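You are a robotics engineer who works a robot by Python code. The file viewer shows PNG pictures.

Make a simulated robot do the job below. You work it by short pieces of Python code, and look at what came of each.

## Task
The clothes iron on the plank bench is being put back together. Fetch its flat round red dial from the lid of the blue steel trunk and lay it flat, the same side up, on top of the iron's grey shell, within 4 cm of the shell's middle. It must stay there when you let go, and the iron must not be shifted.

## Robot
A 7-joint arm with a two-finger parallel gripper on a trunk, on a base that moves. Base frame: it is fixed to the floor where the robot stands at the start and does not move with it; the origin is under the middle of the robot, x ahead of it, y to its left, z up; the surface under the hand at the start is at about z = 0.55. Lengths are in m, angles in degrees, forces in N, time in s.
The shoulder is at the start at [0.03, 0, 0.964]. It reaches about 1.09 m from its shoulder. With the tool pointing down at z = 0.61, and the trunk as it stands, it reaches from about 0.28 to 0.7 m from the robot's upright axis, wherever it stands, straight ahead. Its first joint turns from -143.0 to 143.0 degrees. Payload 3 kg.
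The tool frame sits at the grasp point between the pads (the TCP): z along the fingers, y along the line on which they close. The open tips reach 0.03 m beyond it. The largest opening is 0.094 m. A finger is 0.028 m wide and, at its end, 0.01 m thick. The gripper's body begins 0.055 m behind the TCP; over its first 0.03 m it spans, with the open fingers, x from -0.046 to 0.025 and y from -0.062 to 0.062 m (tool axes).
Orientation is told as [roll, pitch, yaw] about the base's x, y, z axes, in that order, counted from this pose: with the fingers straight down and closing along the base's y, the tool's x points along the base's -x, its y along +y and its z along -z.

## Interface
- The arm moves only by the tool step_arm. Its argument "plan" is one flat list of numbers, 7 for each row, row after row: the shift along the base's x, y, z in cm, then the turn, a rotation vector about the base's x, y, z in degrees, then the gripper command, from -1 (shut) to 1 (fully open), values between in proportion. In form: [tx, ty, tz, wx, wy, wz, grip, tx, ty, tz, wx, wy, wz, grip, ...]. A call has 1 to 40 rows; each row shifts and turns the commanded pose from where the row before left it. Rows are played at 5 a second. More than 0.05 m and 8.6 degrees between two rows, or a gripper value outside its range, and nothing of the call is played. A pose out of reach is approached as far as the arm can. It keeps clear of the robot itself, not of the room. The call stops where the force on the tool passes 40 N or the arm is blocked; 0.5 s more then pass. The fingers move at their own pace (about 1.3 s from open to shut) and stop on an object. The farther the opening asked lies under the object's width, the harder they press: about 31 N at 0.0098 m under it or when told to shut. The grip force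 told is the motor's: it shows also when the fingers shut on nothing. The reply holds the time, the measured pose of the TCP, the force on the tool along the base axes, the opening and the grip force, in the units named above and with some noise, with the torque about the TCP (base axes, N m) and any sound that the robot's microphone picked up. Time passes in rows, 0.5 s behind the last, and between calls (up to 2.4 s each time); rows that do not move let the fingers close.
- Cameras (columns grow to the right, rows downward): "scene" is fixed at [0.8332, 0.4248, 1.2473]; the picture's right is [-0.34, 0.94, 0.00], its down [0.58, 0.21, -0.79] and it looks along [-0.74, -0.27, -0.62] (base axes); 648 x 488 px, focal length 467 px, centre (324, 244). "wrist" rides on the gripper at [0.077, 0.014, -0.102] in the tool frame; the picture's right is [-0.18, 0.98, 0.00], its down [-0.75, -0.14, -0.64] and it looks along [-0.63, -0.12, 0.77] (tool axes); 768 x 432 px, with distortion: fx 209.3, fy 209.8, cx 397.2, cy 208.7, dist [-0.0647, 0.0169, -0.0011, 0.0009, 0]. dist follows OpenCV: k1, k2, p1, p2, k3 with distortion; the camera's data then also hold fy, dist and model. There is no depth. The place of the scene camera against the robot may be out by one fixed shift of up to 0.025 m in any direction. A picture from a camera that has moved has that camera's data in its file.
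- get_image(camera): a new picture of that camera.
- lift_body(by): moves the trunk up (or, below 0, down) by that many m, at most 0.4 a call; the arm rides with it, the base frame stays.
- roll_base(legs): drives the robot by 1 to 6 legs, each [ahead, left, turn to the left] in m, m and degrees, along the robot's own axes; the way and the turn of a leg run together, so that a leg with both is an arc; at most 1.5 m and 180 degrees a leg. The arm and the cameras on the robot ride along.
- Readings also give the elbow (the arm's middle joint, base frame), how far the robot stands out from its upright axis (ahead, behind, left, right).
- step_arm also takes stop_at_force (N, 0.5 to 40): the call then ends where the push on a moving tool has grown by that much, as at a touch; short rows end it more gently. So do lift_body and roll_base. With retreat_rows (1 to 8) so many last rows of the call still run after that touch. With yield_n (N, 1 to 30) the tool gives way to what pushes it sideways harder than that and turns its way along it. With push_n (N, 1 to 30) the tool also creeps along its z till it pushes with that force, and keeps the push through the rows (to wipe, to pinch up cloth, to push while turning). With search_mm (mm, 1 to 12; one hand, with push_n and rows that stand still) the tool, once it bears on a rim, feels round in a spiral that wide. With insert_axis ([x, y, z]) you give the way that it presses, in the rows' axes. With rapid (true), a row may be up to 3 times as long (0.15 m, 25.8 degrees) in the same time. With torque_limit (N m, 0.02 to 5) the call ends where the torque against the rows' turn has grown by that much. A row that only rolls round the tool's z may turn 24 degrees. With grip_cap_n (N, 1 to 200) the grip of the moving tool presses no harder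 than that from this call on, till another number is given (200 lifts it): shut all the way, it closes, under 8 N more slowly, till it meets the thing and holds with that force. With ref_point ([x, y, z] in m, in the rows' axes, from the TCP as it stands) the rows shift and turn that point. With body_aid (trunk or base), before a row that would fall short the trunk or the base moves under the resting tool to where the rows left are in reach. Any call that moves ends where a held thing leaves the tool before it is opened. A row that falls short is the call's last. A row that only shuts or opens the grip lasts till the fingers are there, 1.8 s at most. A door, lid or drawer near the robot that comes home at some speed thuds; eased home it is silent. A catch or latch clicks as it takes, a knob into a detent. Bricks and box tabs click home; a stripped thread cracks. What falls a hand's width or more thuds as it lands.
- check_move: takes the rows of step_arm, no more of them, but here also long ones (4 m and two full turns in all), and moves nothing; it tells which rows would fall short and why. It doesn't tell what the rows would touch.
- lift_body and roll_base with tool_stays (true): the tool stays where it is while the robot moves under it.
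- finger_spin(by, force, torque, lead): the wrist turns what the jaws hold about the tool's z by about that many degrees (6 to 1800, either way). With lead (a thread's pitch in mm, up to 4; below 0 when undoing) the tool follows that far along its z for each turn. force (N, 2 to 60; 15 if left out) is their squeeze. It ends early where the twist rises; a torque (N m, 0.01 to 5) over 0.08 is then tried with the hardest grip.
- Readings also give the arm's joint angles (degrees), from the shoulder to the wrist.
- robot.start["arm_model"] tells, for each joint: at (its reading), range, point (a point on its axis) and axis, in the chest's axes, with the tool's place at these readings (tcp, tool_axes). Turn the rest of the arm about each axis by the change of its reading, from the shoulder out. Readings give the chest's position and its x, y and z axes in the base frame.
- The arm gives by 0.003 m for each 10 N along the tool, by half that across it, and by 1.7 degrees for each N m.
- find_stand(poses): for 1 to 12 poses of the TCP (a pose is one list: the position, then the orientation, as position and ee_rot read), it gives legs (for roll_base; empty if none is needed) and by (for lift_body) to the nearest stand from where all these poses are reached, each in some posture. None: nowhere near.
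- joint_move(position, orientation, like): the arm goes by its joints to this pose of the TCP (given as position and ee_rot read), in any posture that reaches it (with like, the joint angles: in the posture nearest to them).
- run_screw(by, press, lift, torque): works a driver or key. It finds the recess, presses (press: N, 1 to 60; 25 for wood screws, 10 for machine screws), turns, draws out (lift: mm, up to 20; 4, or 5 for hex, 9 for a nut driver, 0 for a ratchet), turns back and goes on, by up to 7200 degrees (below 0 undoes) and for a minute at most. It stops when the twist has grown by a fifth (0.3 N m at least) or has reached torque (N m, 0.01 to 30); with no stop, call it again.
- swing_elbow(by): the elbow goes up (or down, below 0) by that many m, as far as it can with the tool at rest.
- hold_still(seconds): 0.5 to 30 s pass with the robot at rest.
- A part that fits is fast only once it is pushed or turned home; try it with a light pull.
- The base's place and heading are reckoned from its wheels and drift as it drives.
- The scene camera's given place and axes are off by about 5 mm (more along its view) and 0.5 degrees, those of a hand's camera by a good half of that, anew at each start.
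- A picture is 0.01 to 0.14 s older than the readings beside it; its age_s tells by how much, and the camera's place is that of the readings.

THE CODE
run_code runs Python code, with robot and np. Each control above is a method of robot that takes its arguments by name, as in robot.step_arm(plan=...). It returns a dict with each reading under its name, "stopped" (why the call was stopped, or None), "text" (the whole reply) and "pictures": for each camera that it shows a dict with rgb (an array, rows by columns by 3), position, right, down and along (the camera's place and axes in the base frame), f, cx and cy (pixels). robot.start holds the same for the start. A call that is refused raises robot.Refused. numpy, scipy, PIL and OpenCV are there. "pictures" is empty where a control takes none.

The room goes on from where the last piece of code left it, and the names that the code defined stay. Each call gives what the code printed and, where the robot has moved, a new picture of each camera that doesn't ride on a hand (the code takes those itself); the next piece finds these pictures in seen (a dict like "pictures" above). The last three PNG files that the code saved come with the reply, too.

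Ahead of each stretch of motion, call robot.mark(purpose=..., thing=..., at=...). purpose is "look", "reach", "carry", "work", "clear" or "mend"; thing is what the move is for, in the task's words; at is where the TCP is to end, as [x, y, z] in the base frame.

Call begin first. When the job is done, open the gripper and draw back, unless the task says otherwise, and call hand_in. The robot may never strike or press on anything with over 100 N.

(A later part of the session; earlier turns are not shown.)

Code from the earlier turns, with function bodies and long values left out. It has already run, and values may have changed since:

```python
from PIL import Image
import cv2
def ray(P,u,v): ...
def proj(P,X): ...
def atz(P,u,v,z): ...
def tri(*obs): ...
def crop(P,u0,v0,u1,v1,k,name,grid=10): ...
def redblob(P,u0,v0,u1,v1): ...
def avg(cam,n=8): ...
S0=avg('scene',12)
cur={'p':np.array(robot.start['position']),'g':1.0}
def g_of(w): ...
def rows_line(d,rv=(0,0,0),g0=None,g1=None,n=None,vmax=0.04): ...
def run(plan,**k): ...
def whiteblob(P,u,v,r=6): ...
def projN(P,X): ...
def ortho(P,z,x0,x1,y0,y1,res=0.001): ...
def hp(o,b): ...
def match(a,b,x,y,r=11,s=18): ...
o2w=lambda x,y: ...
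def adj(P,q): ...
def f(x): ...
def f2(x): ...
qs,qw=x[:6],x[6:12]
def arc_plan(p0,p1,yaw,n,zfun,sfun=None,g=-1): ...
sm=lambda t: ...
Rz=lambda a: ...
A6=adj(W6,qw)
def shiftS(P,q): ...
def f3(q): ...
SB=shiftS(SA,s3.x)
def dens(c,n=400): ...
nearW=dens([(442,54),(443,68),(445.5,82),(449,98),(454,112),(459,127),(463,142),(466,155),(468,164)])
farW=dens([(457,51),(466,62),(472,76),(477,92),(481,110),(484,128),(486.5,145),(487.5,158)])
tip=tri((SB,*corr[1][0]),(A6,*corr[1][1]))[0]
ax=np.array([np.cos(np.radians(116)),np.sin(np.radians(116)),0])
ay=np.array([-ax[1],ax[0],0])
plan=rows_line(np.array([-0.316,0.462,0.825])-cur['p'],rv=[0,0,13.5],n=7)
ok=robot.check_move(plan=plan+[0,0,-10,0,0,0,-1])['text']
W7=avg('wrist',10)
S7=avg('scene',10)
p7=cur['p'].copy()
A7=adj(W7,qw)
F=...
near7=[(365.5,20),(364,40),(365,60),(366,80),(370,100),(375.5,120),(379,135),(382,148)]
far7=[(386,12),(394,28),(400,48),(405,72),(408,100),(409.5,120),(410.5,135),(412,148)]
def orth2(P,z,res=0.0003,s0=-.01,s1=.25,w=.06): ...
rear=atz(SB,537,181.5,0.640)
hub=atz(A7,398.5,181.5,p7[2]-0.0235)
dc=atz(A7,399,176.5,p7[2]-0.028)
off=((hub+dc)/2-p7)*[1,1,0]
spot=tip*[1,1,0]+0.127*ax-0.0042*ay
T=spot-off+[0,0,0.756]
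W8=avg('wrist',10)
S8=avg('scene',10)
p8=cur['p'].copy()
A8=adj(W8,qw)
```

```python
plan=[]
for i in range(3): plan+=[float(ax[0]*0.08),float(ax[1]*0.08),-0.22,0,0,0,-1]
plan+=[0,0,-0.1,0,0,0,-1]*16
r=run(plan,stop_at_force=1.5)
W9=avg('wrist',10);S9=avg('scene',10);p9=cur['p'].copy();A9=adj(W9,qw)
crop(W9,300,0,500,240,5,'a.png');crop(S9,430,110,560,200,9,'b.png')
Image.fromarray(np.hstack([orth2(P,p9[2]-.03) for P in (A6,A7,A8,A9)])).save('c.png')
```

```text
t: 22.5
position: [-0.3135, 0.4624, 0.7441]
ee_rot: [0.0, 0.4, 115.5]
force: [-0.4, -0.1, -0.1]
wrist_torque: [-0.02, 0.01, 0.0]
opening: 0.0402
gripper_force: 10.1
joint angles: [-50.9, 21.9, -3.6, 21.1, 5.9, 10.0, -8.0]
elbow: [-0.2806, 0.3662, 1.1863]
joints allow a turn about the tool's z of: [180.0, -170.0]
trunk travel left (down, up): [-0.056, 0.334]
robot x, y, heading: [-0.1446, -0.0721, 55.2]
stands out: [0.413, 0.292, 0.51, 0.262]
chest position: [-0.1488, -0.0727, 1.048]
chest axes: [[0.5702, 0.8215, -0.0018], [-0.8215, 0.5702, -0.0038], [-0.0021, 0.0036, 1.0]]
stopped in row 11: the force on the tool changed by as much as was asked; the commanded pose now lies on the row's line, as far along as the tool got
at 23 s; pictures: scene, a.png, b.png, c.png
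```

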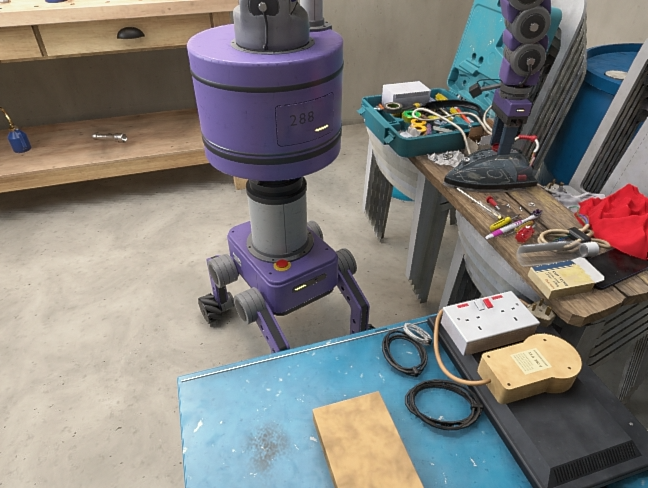

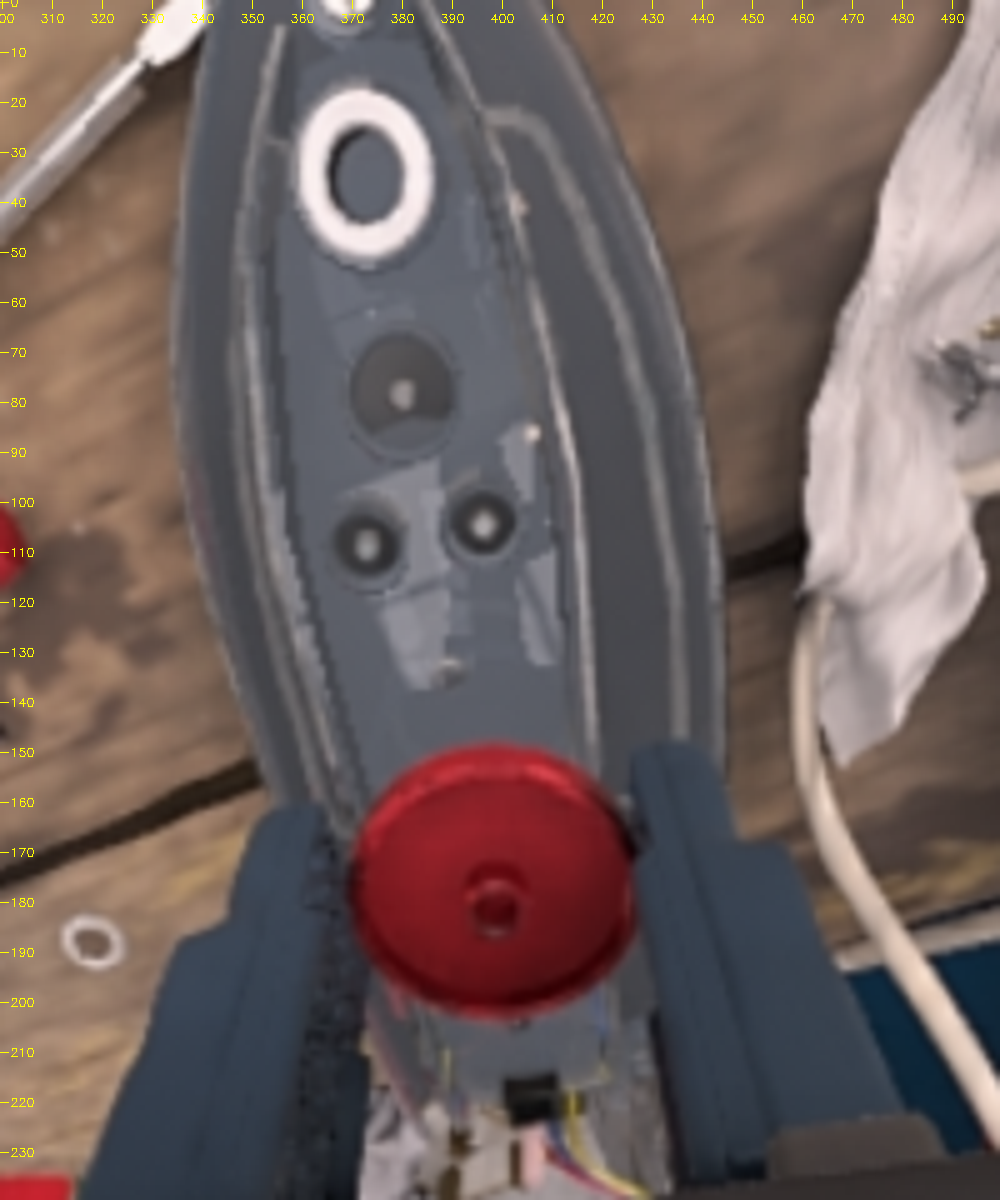

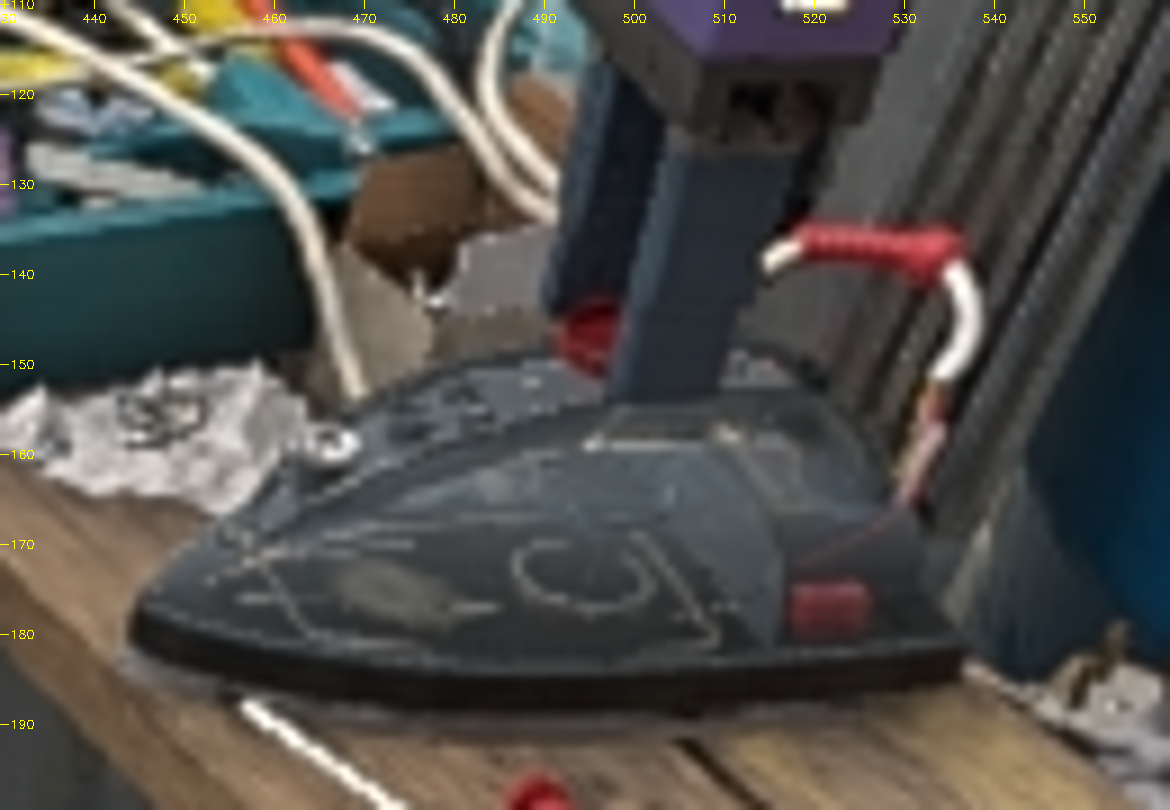

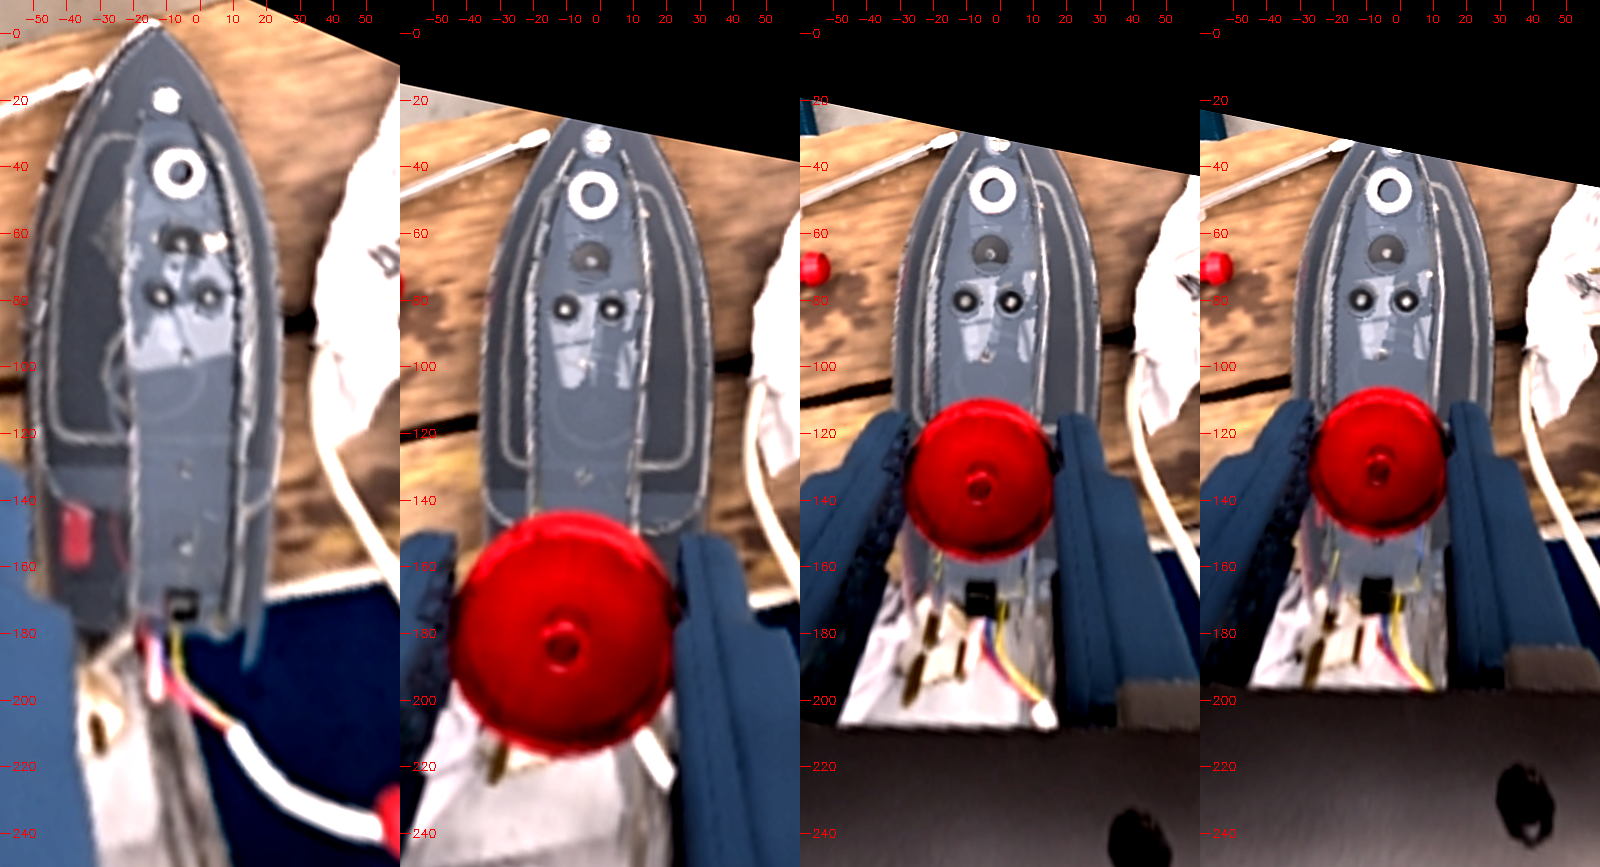

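```python
robot.mark(purpose='clear',thing='red dial',at=[-0.28,0.43,0.87])
plan=[]
for w_ in (0.040,0.046,0.054,0.062): plan+=[0,0,0,0,0,0,g_of(w_)]
r=run(plan)
W10=avg('wrist',8);S10=avg('scene',8);p10=cur['p'].copy();A10=adj(W10,qw)
crop(W10,300,0,500,240,5,'a.png');crop(S10,430,110,560,200,9,'b.png')
```

```text
t: 24.1
position: [-0.3137, 0.4617, 0.7434]
ee_rot: [-0.1, 0.4, 115.5]
force: [-0.8, -0.2, 0.1]
mean force: [0.07, -0.19, -0.01]
wrist_torque: [0.0, -0.01, -0.02]
opening: 0.0619
gripper_force: 0.0
joint angles: [-50.9, 21.9, -3.5, 21.1, 5.9, 10.0, -8.1]
elbow: [-0.2806, 0.3662, 1.1863]
joints allow a turn about the tool's z of: [180.0, -170.0]
trunk travel left (down, up): [-0.056, 0.334]
robot x, y, heading: [-0.1446, -0.0721, 55.2]
stands out: [0.413, 0.292, 0.511, 0.262]
chest position: [-0.1488, -0.0728, 1.0481]
chest axes: [[0.5702, 0.8215, -0.0017], [-0.8215, 0.5702, -0.0038], [-0.0022, 0.0036, 1.0]]
at 24 s; pictures: scene, a.png, b.png
```

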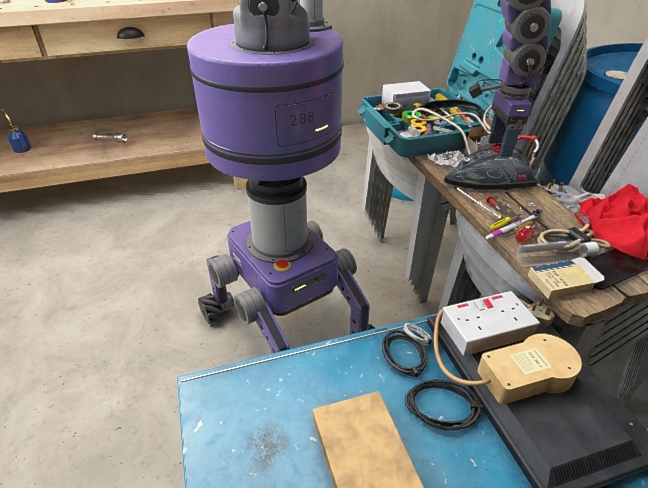

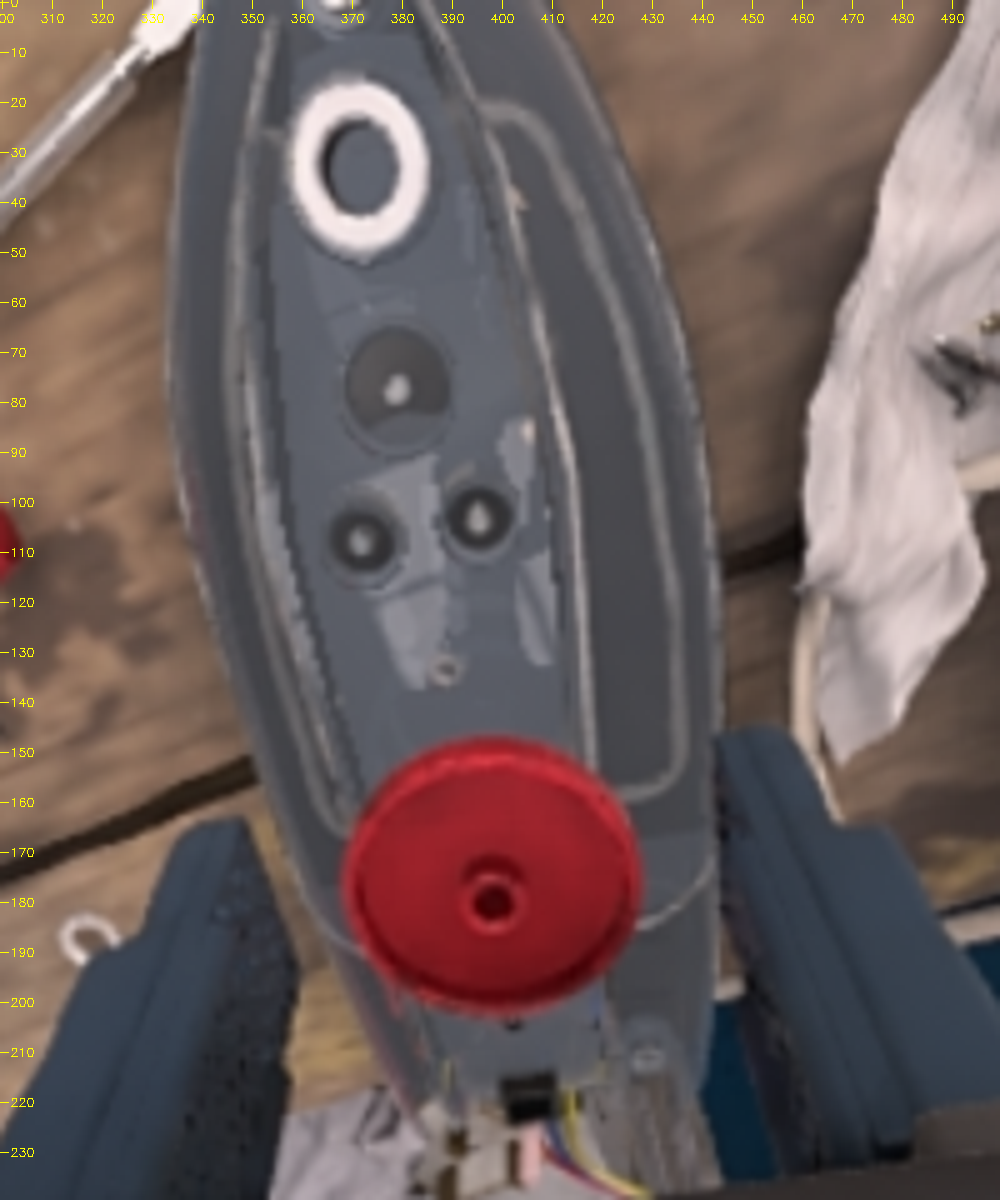

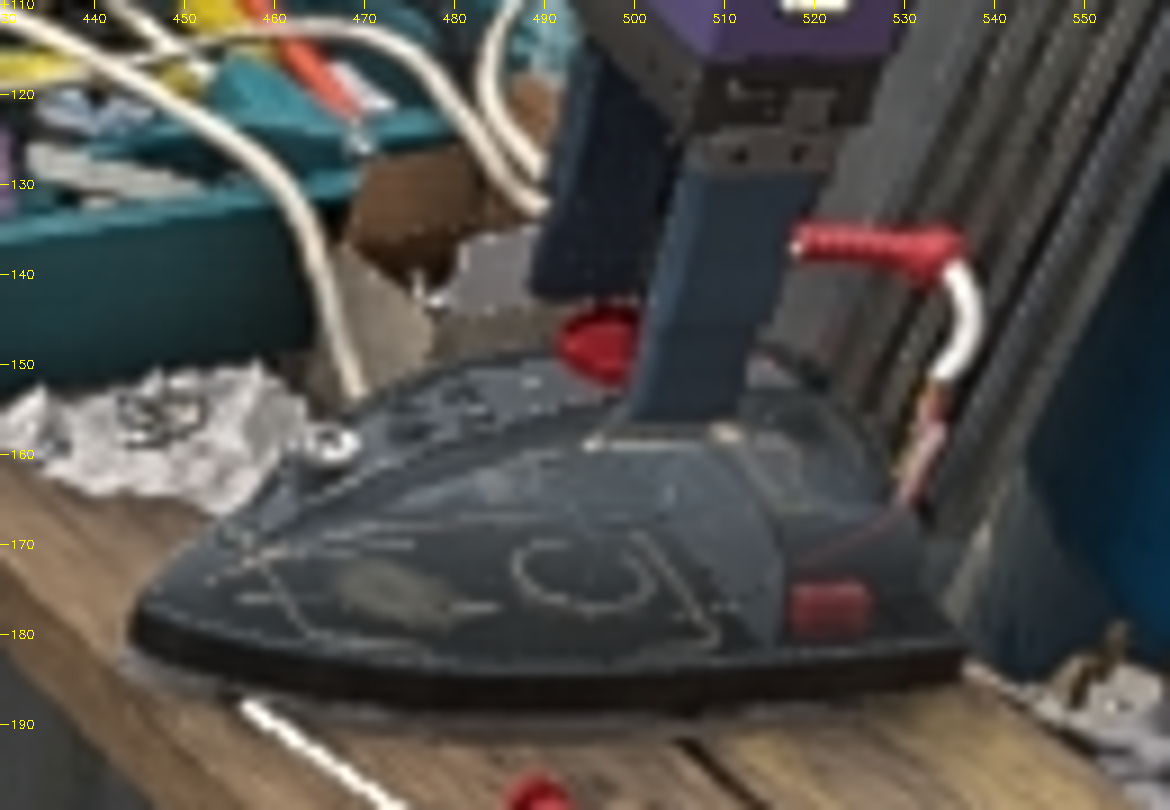

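```python
n=8;t=np.linspace(0,1,n+1);d=np.array([-0.28,0.43,0.89])-cur['p']
robot.mark(purpose='clear',thing='red dial',at=[-0.28,0.43,0.89])
Pp=np.c_[d[0]*sm((t-.3)/.7),d[1]*sm((t-.3)/.7),d[2]*sm(t)];g0=cur['g'];plan=[]
for i in range(n): plan+=[*map(float,(Pp[i+1]-Pp[i])*100),0,0,0,float(g0+(1-g0)*t[i+1])]
ok=robot.check_move(plan=plan)['text'];print(ok);assert ok.startswith('every')
r=run(plan)
W11=avg('wrist',8);S11=avg('scene',10);A11=adj(W11,qw)
c,dw=redblob(W11,395,100,440,150);c,ds=redblob(S11,485,140,515,158)
X,e=tri((A11,*dw),(SB,*ds),(A10,398,175));print('dial',dw,ds,X,e,'along',(X-tip)@ax,'across',(X-tip)@ay)
Image.fromarray(W11['rgb']).resize((1536,864),Image.LANCZOS).save('w.png')
crop(S11,430,110,560,200,9,'b.png')
df=np.abs(S11['rgb'].astype(int)-S0['rgb']).max(2);Image.fromarray(np.clip(df*3,0,255).astype(np.uint8)).resize((1296,976)).save('c.png')
```

```text
every row is in reach
t: 26.1
position: [-0.2801, 0.4295, 0.8892]
ee_rot: [0.2, 0.0, 115.5]
force: [-0.2, 0.0, 0.3]
wrist_torque: [0.0, -0.01, 0.04]
opening: 0.0942
gripper_force: 0.1
joint angles: [-50.2, 14.2, -2.0, 25.0, 5.4, 12.5, -11.6]
elbow: [-0.2486, 0.307, 1.3199]
joints allow a turn about the tool's z of: [200.0, -180.0]
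trunk travel left (down, up): [-0.056, 0.334]
robot x, y, heading: [-0.1446, -0.0722, 55.2]
stands out: [0.407, 0.292, 0.464, 0.262]
chest position: [-0.1481, -0.0734, 1.047]
chest axes: [[0.5702, 0.8215, -0.0015], [-0.8215, 0.5702, -0.0031], [-0.0017, 0.003, 1.0]]
dial [414.7268 140.2785] [500.6095 148.1834] [-0.3126  0.4566  0.7167] [0.004058666992418135, 0.0027588044264229127, 0.0013320532541704962] along 0.12328753980487345 across -0.00479484002392722
at 26 s; pictures: scene, w.png, b.png, c.png
```

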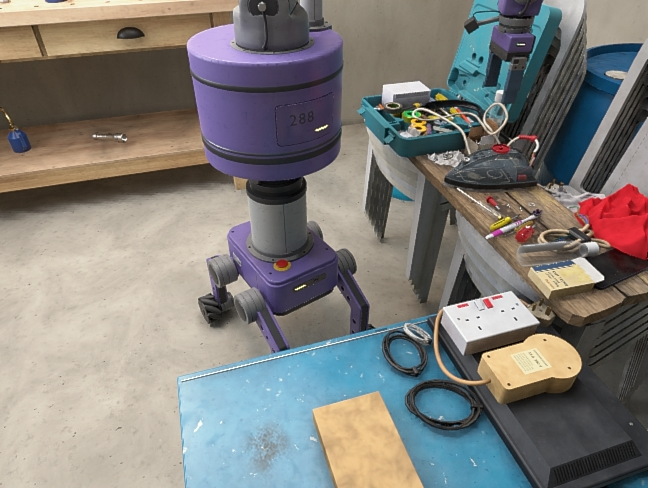

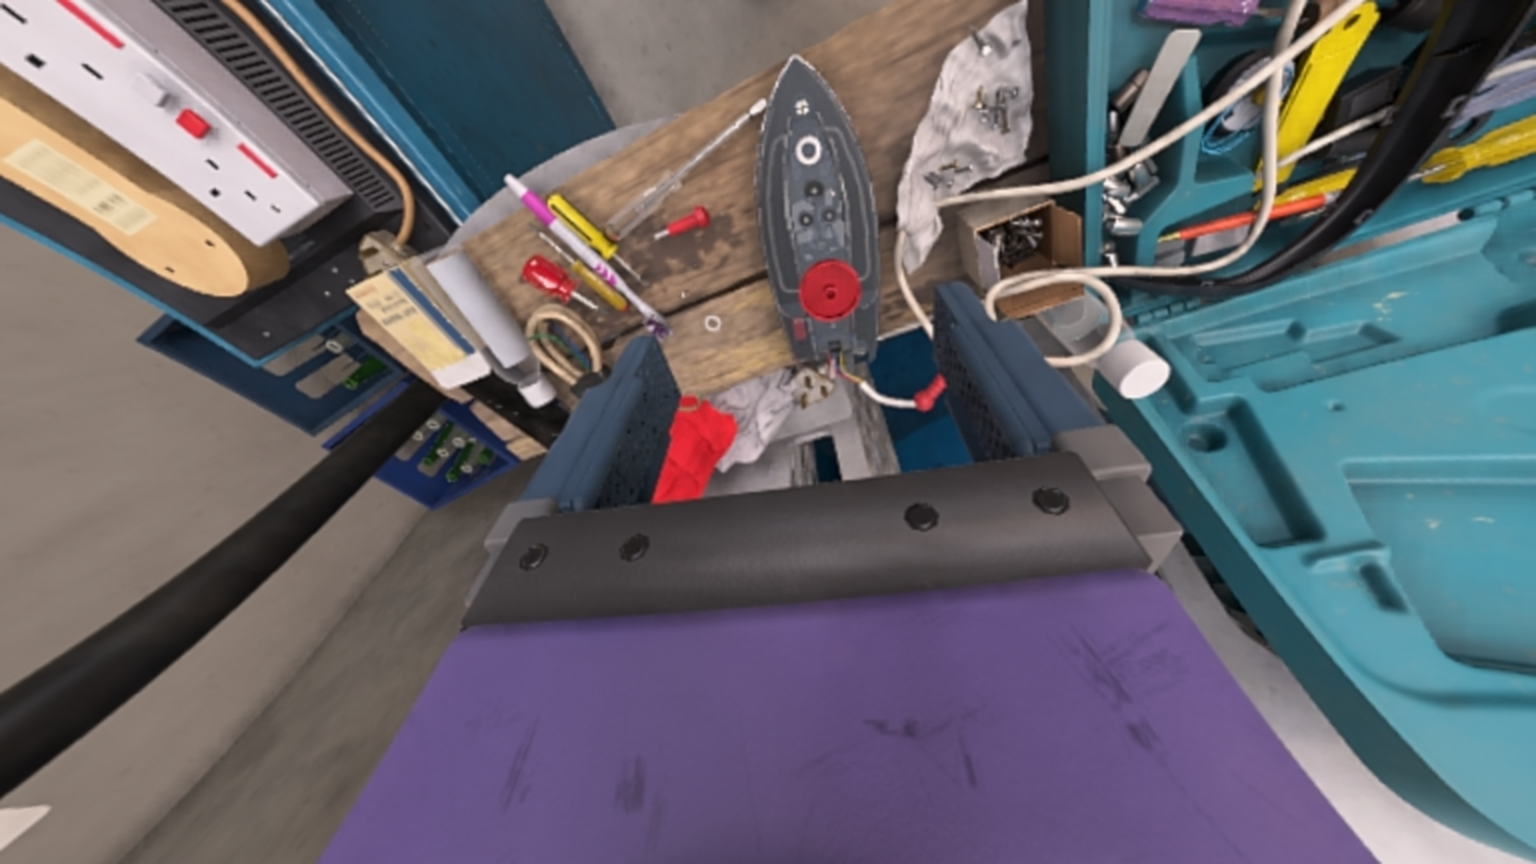

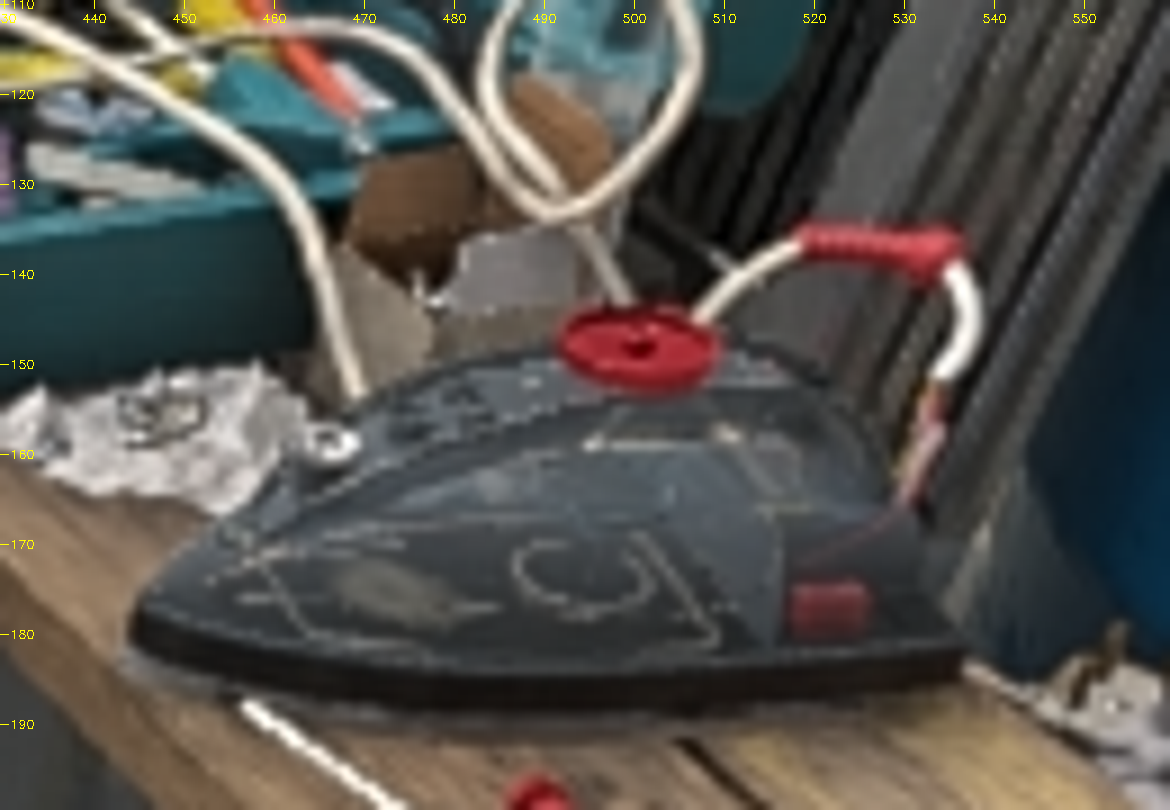

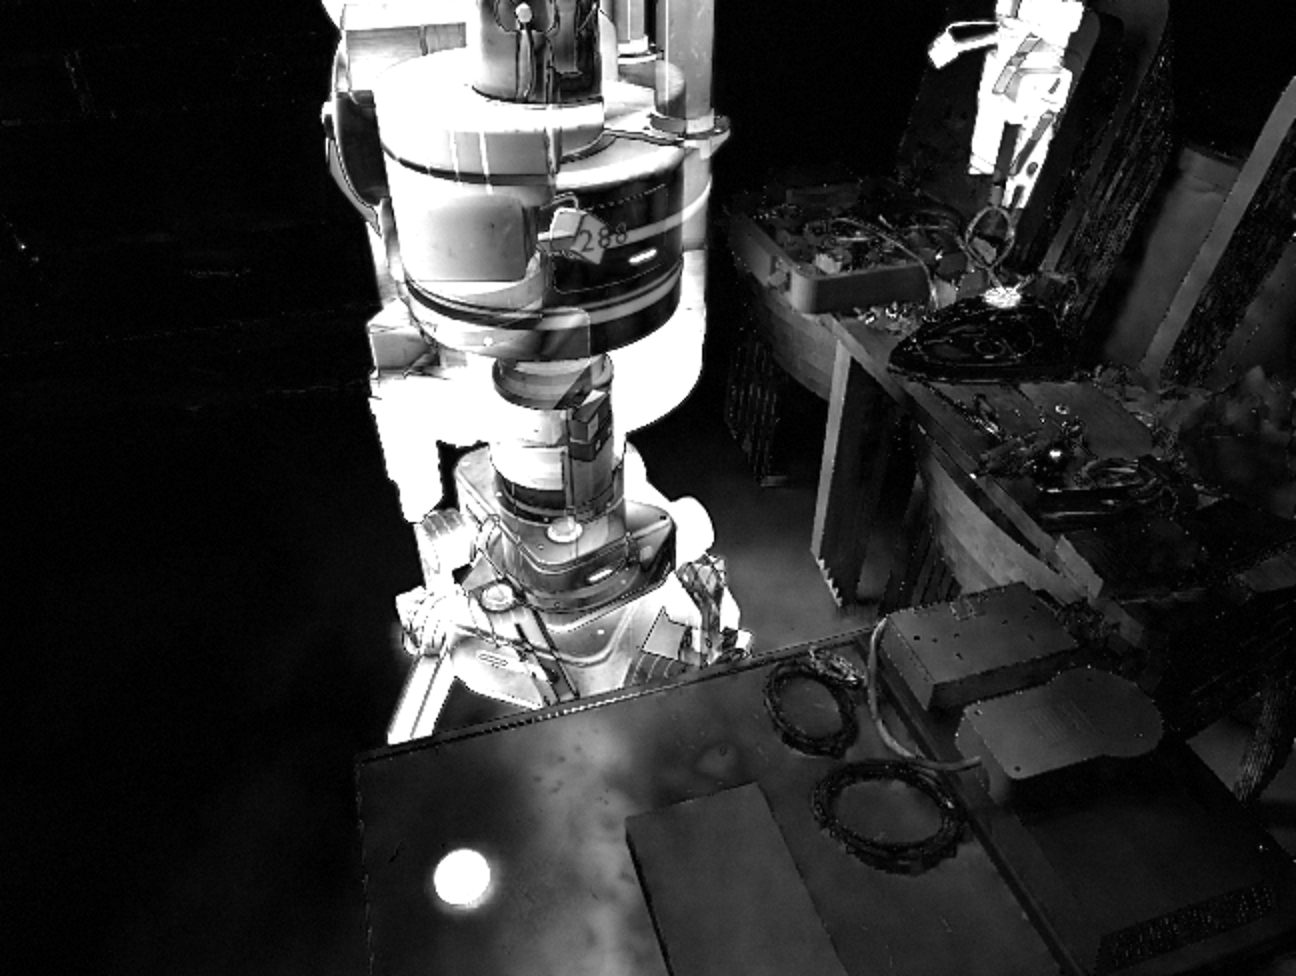

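Request:
hand_in()

```text
Handed in.
```

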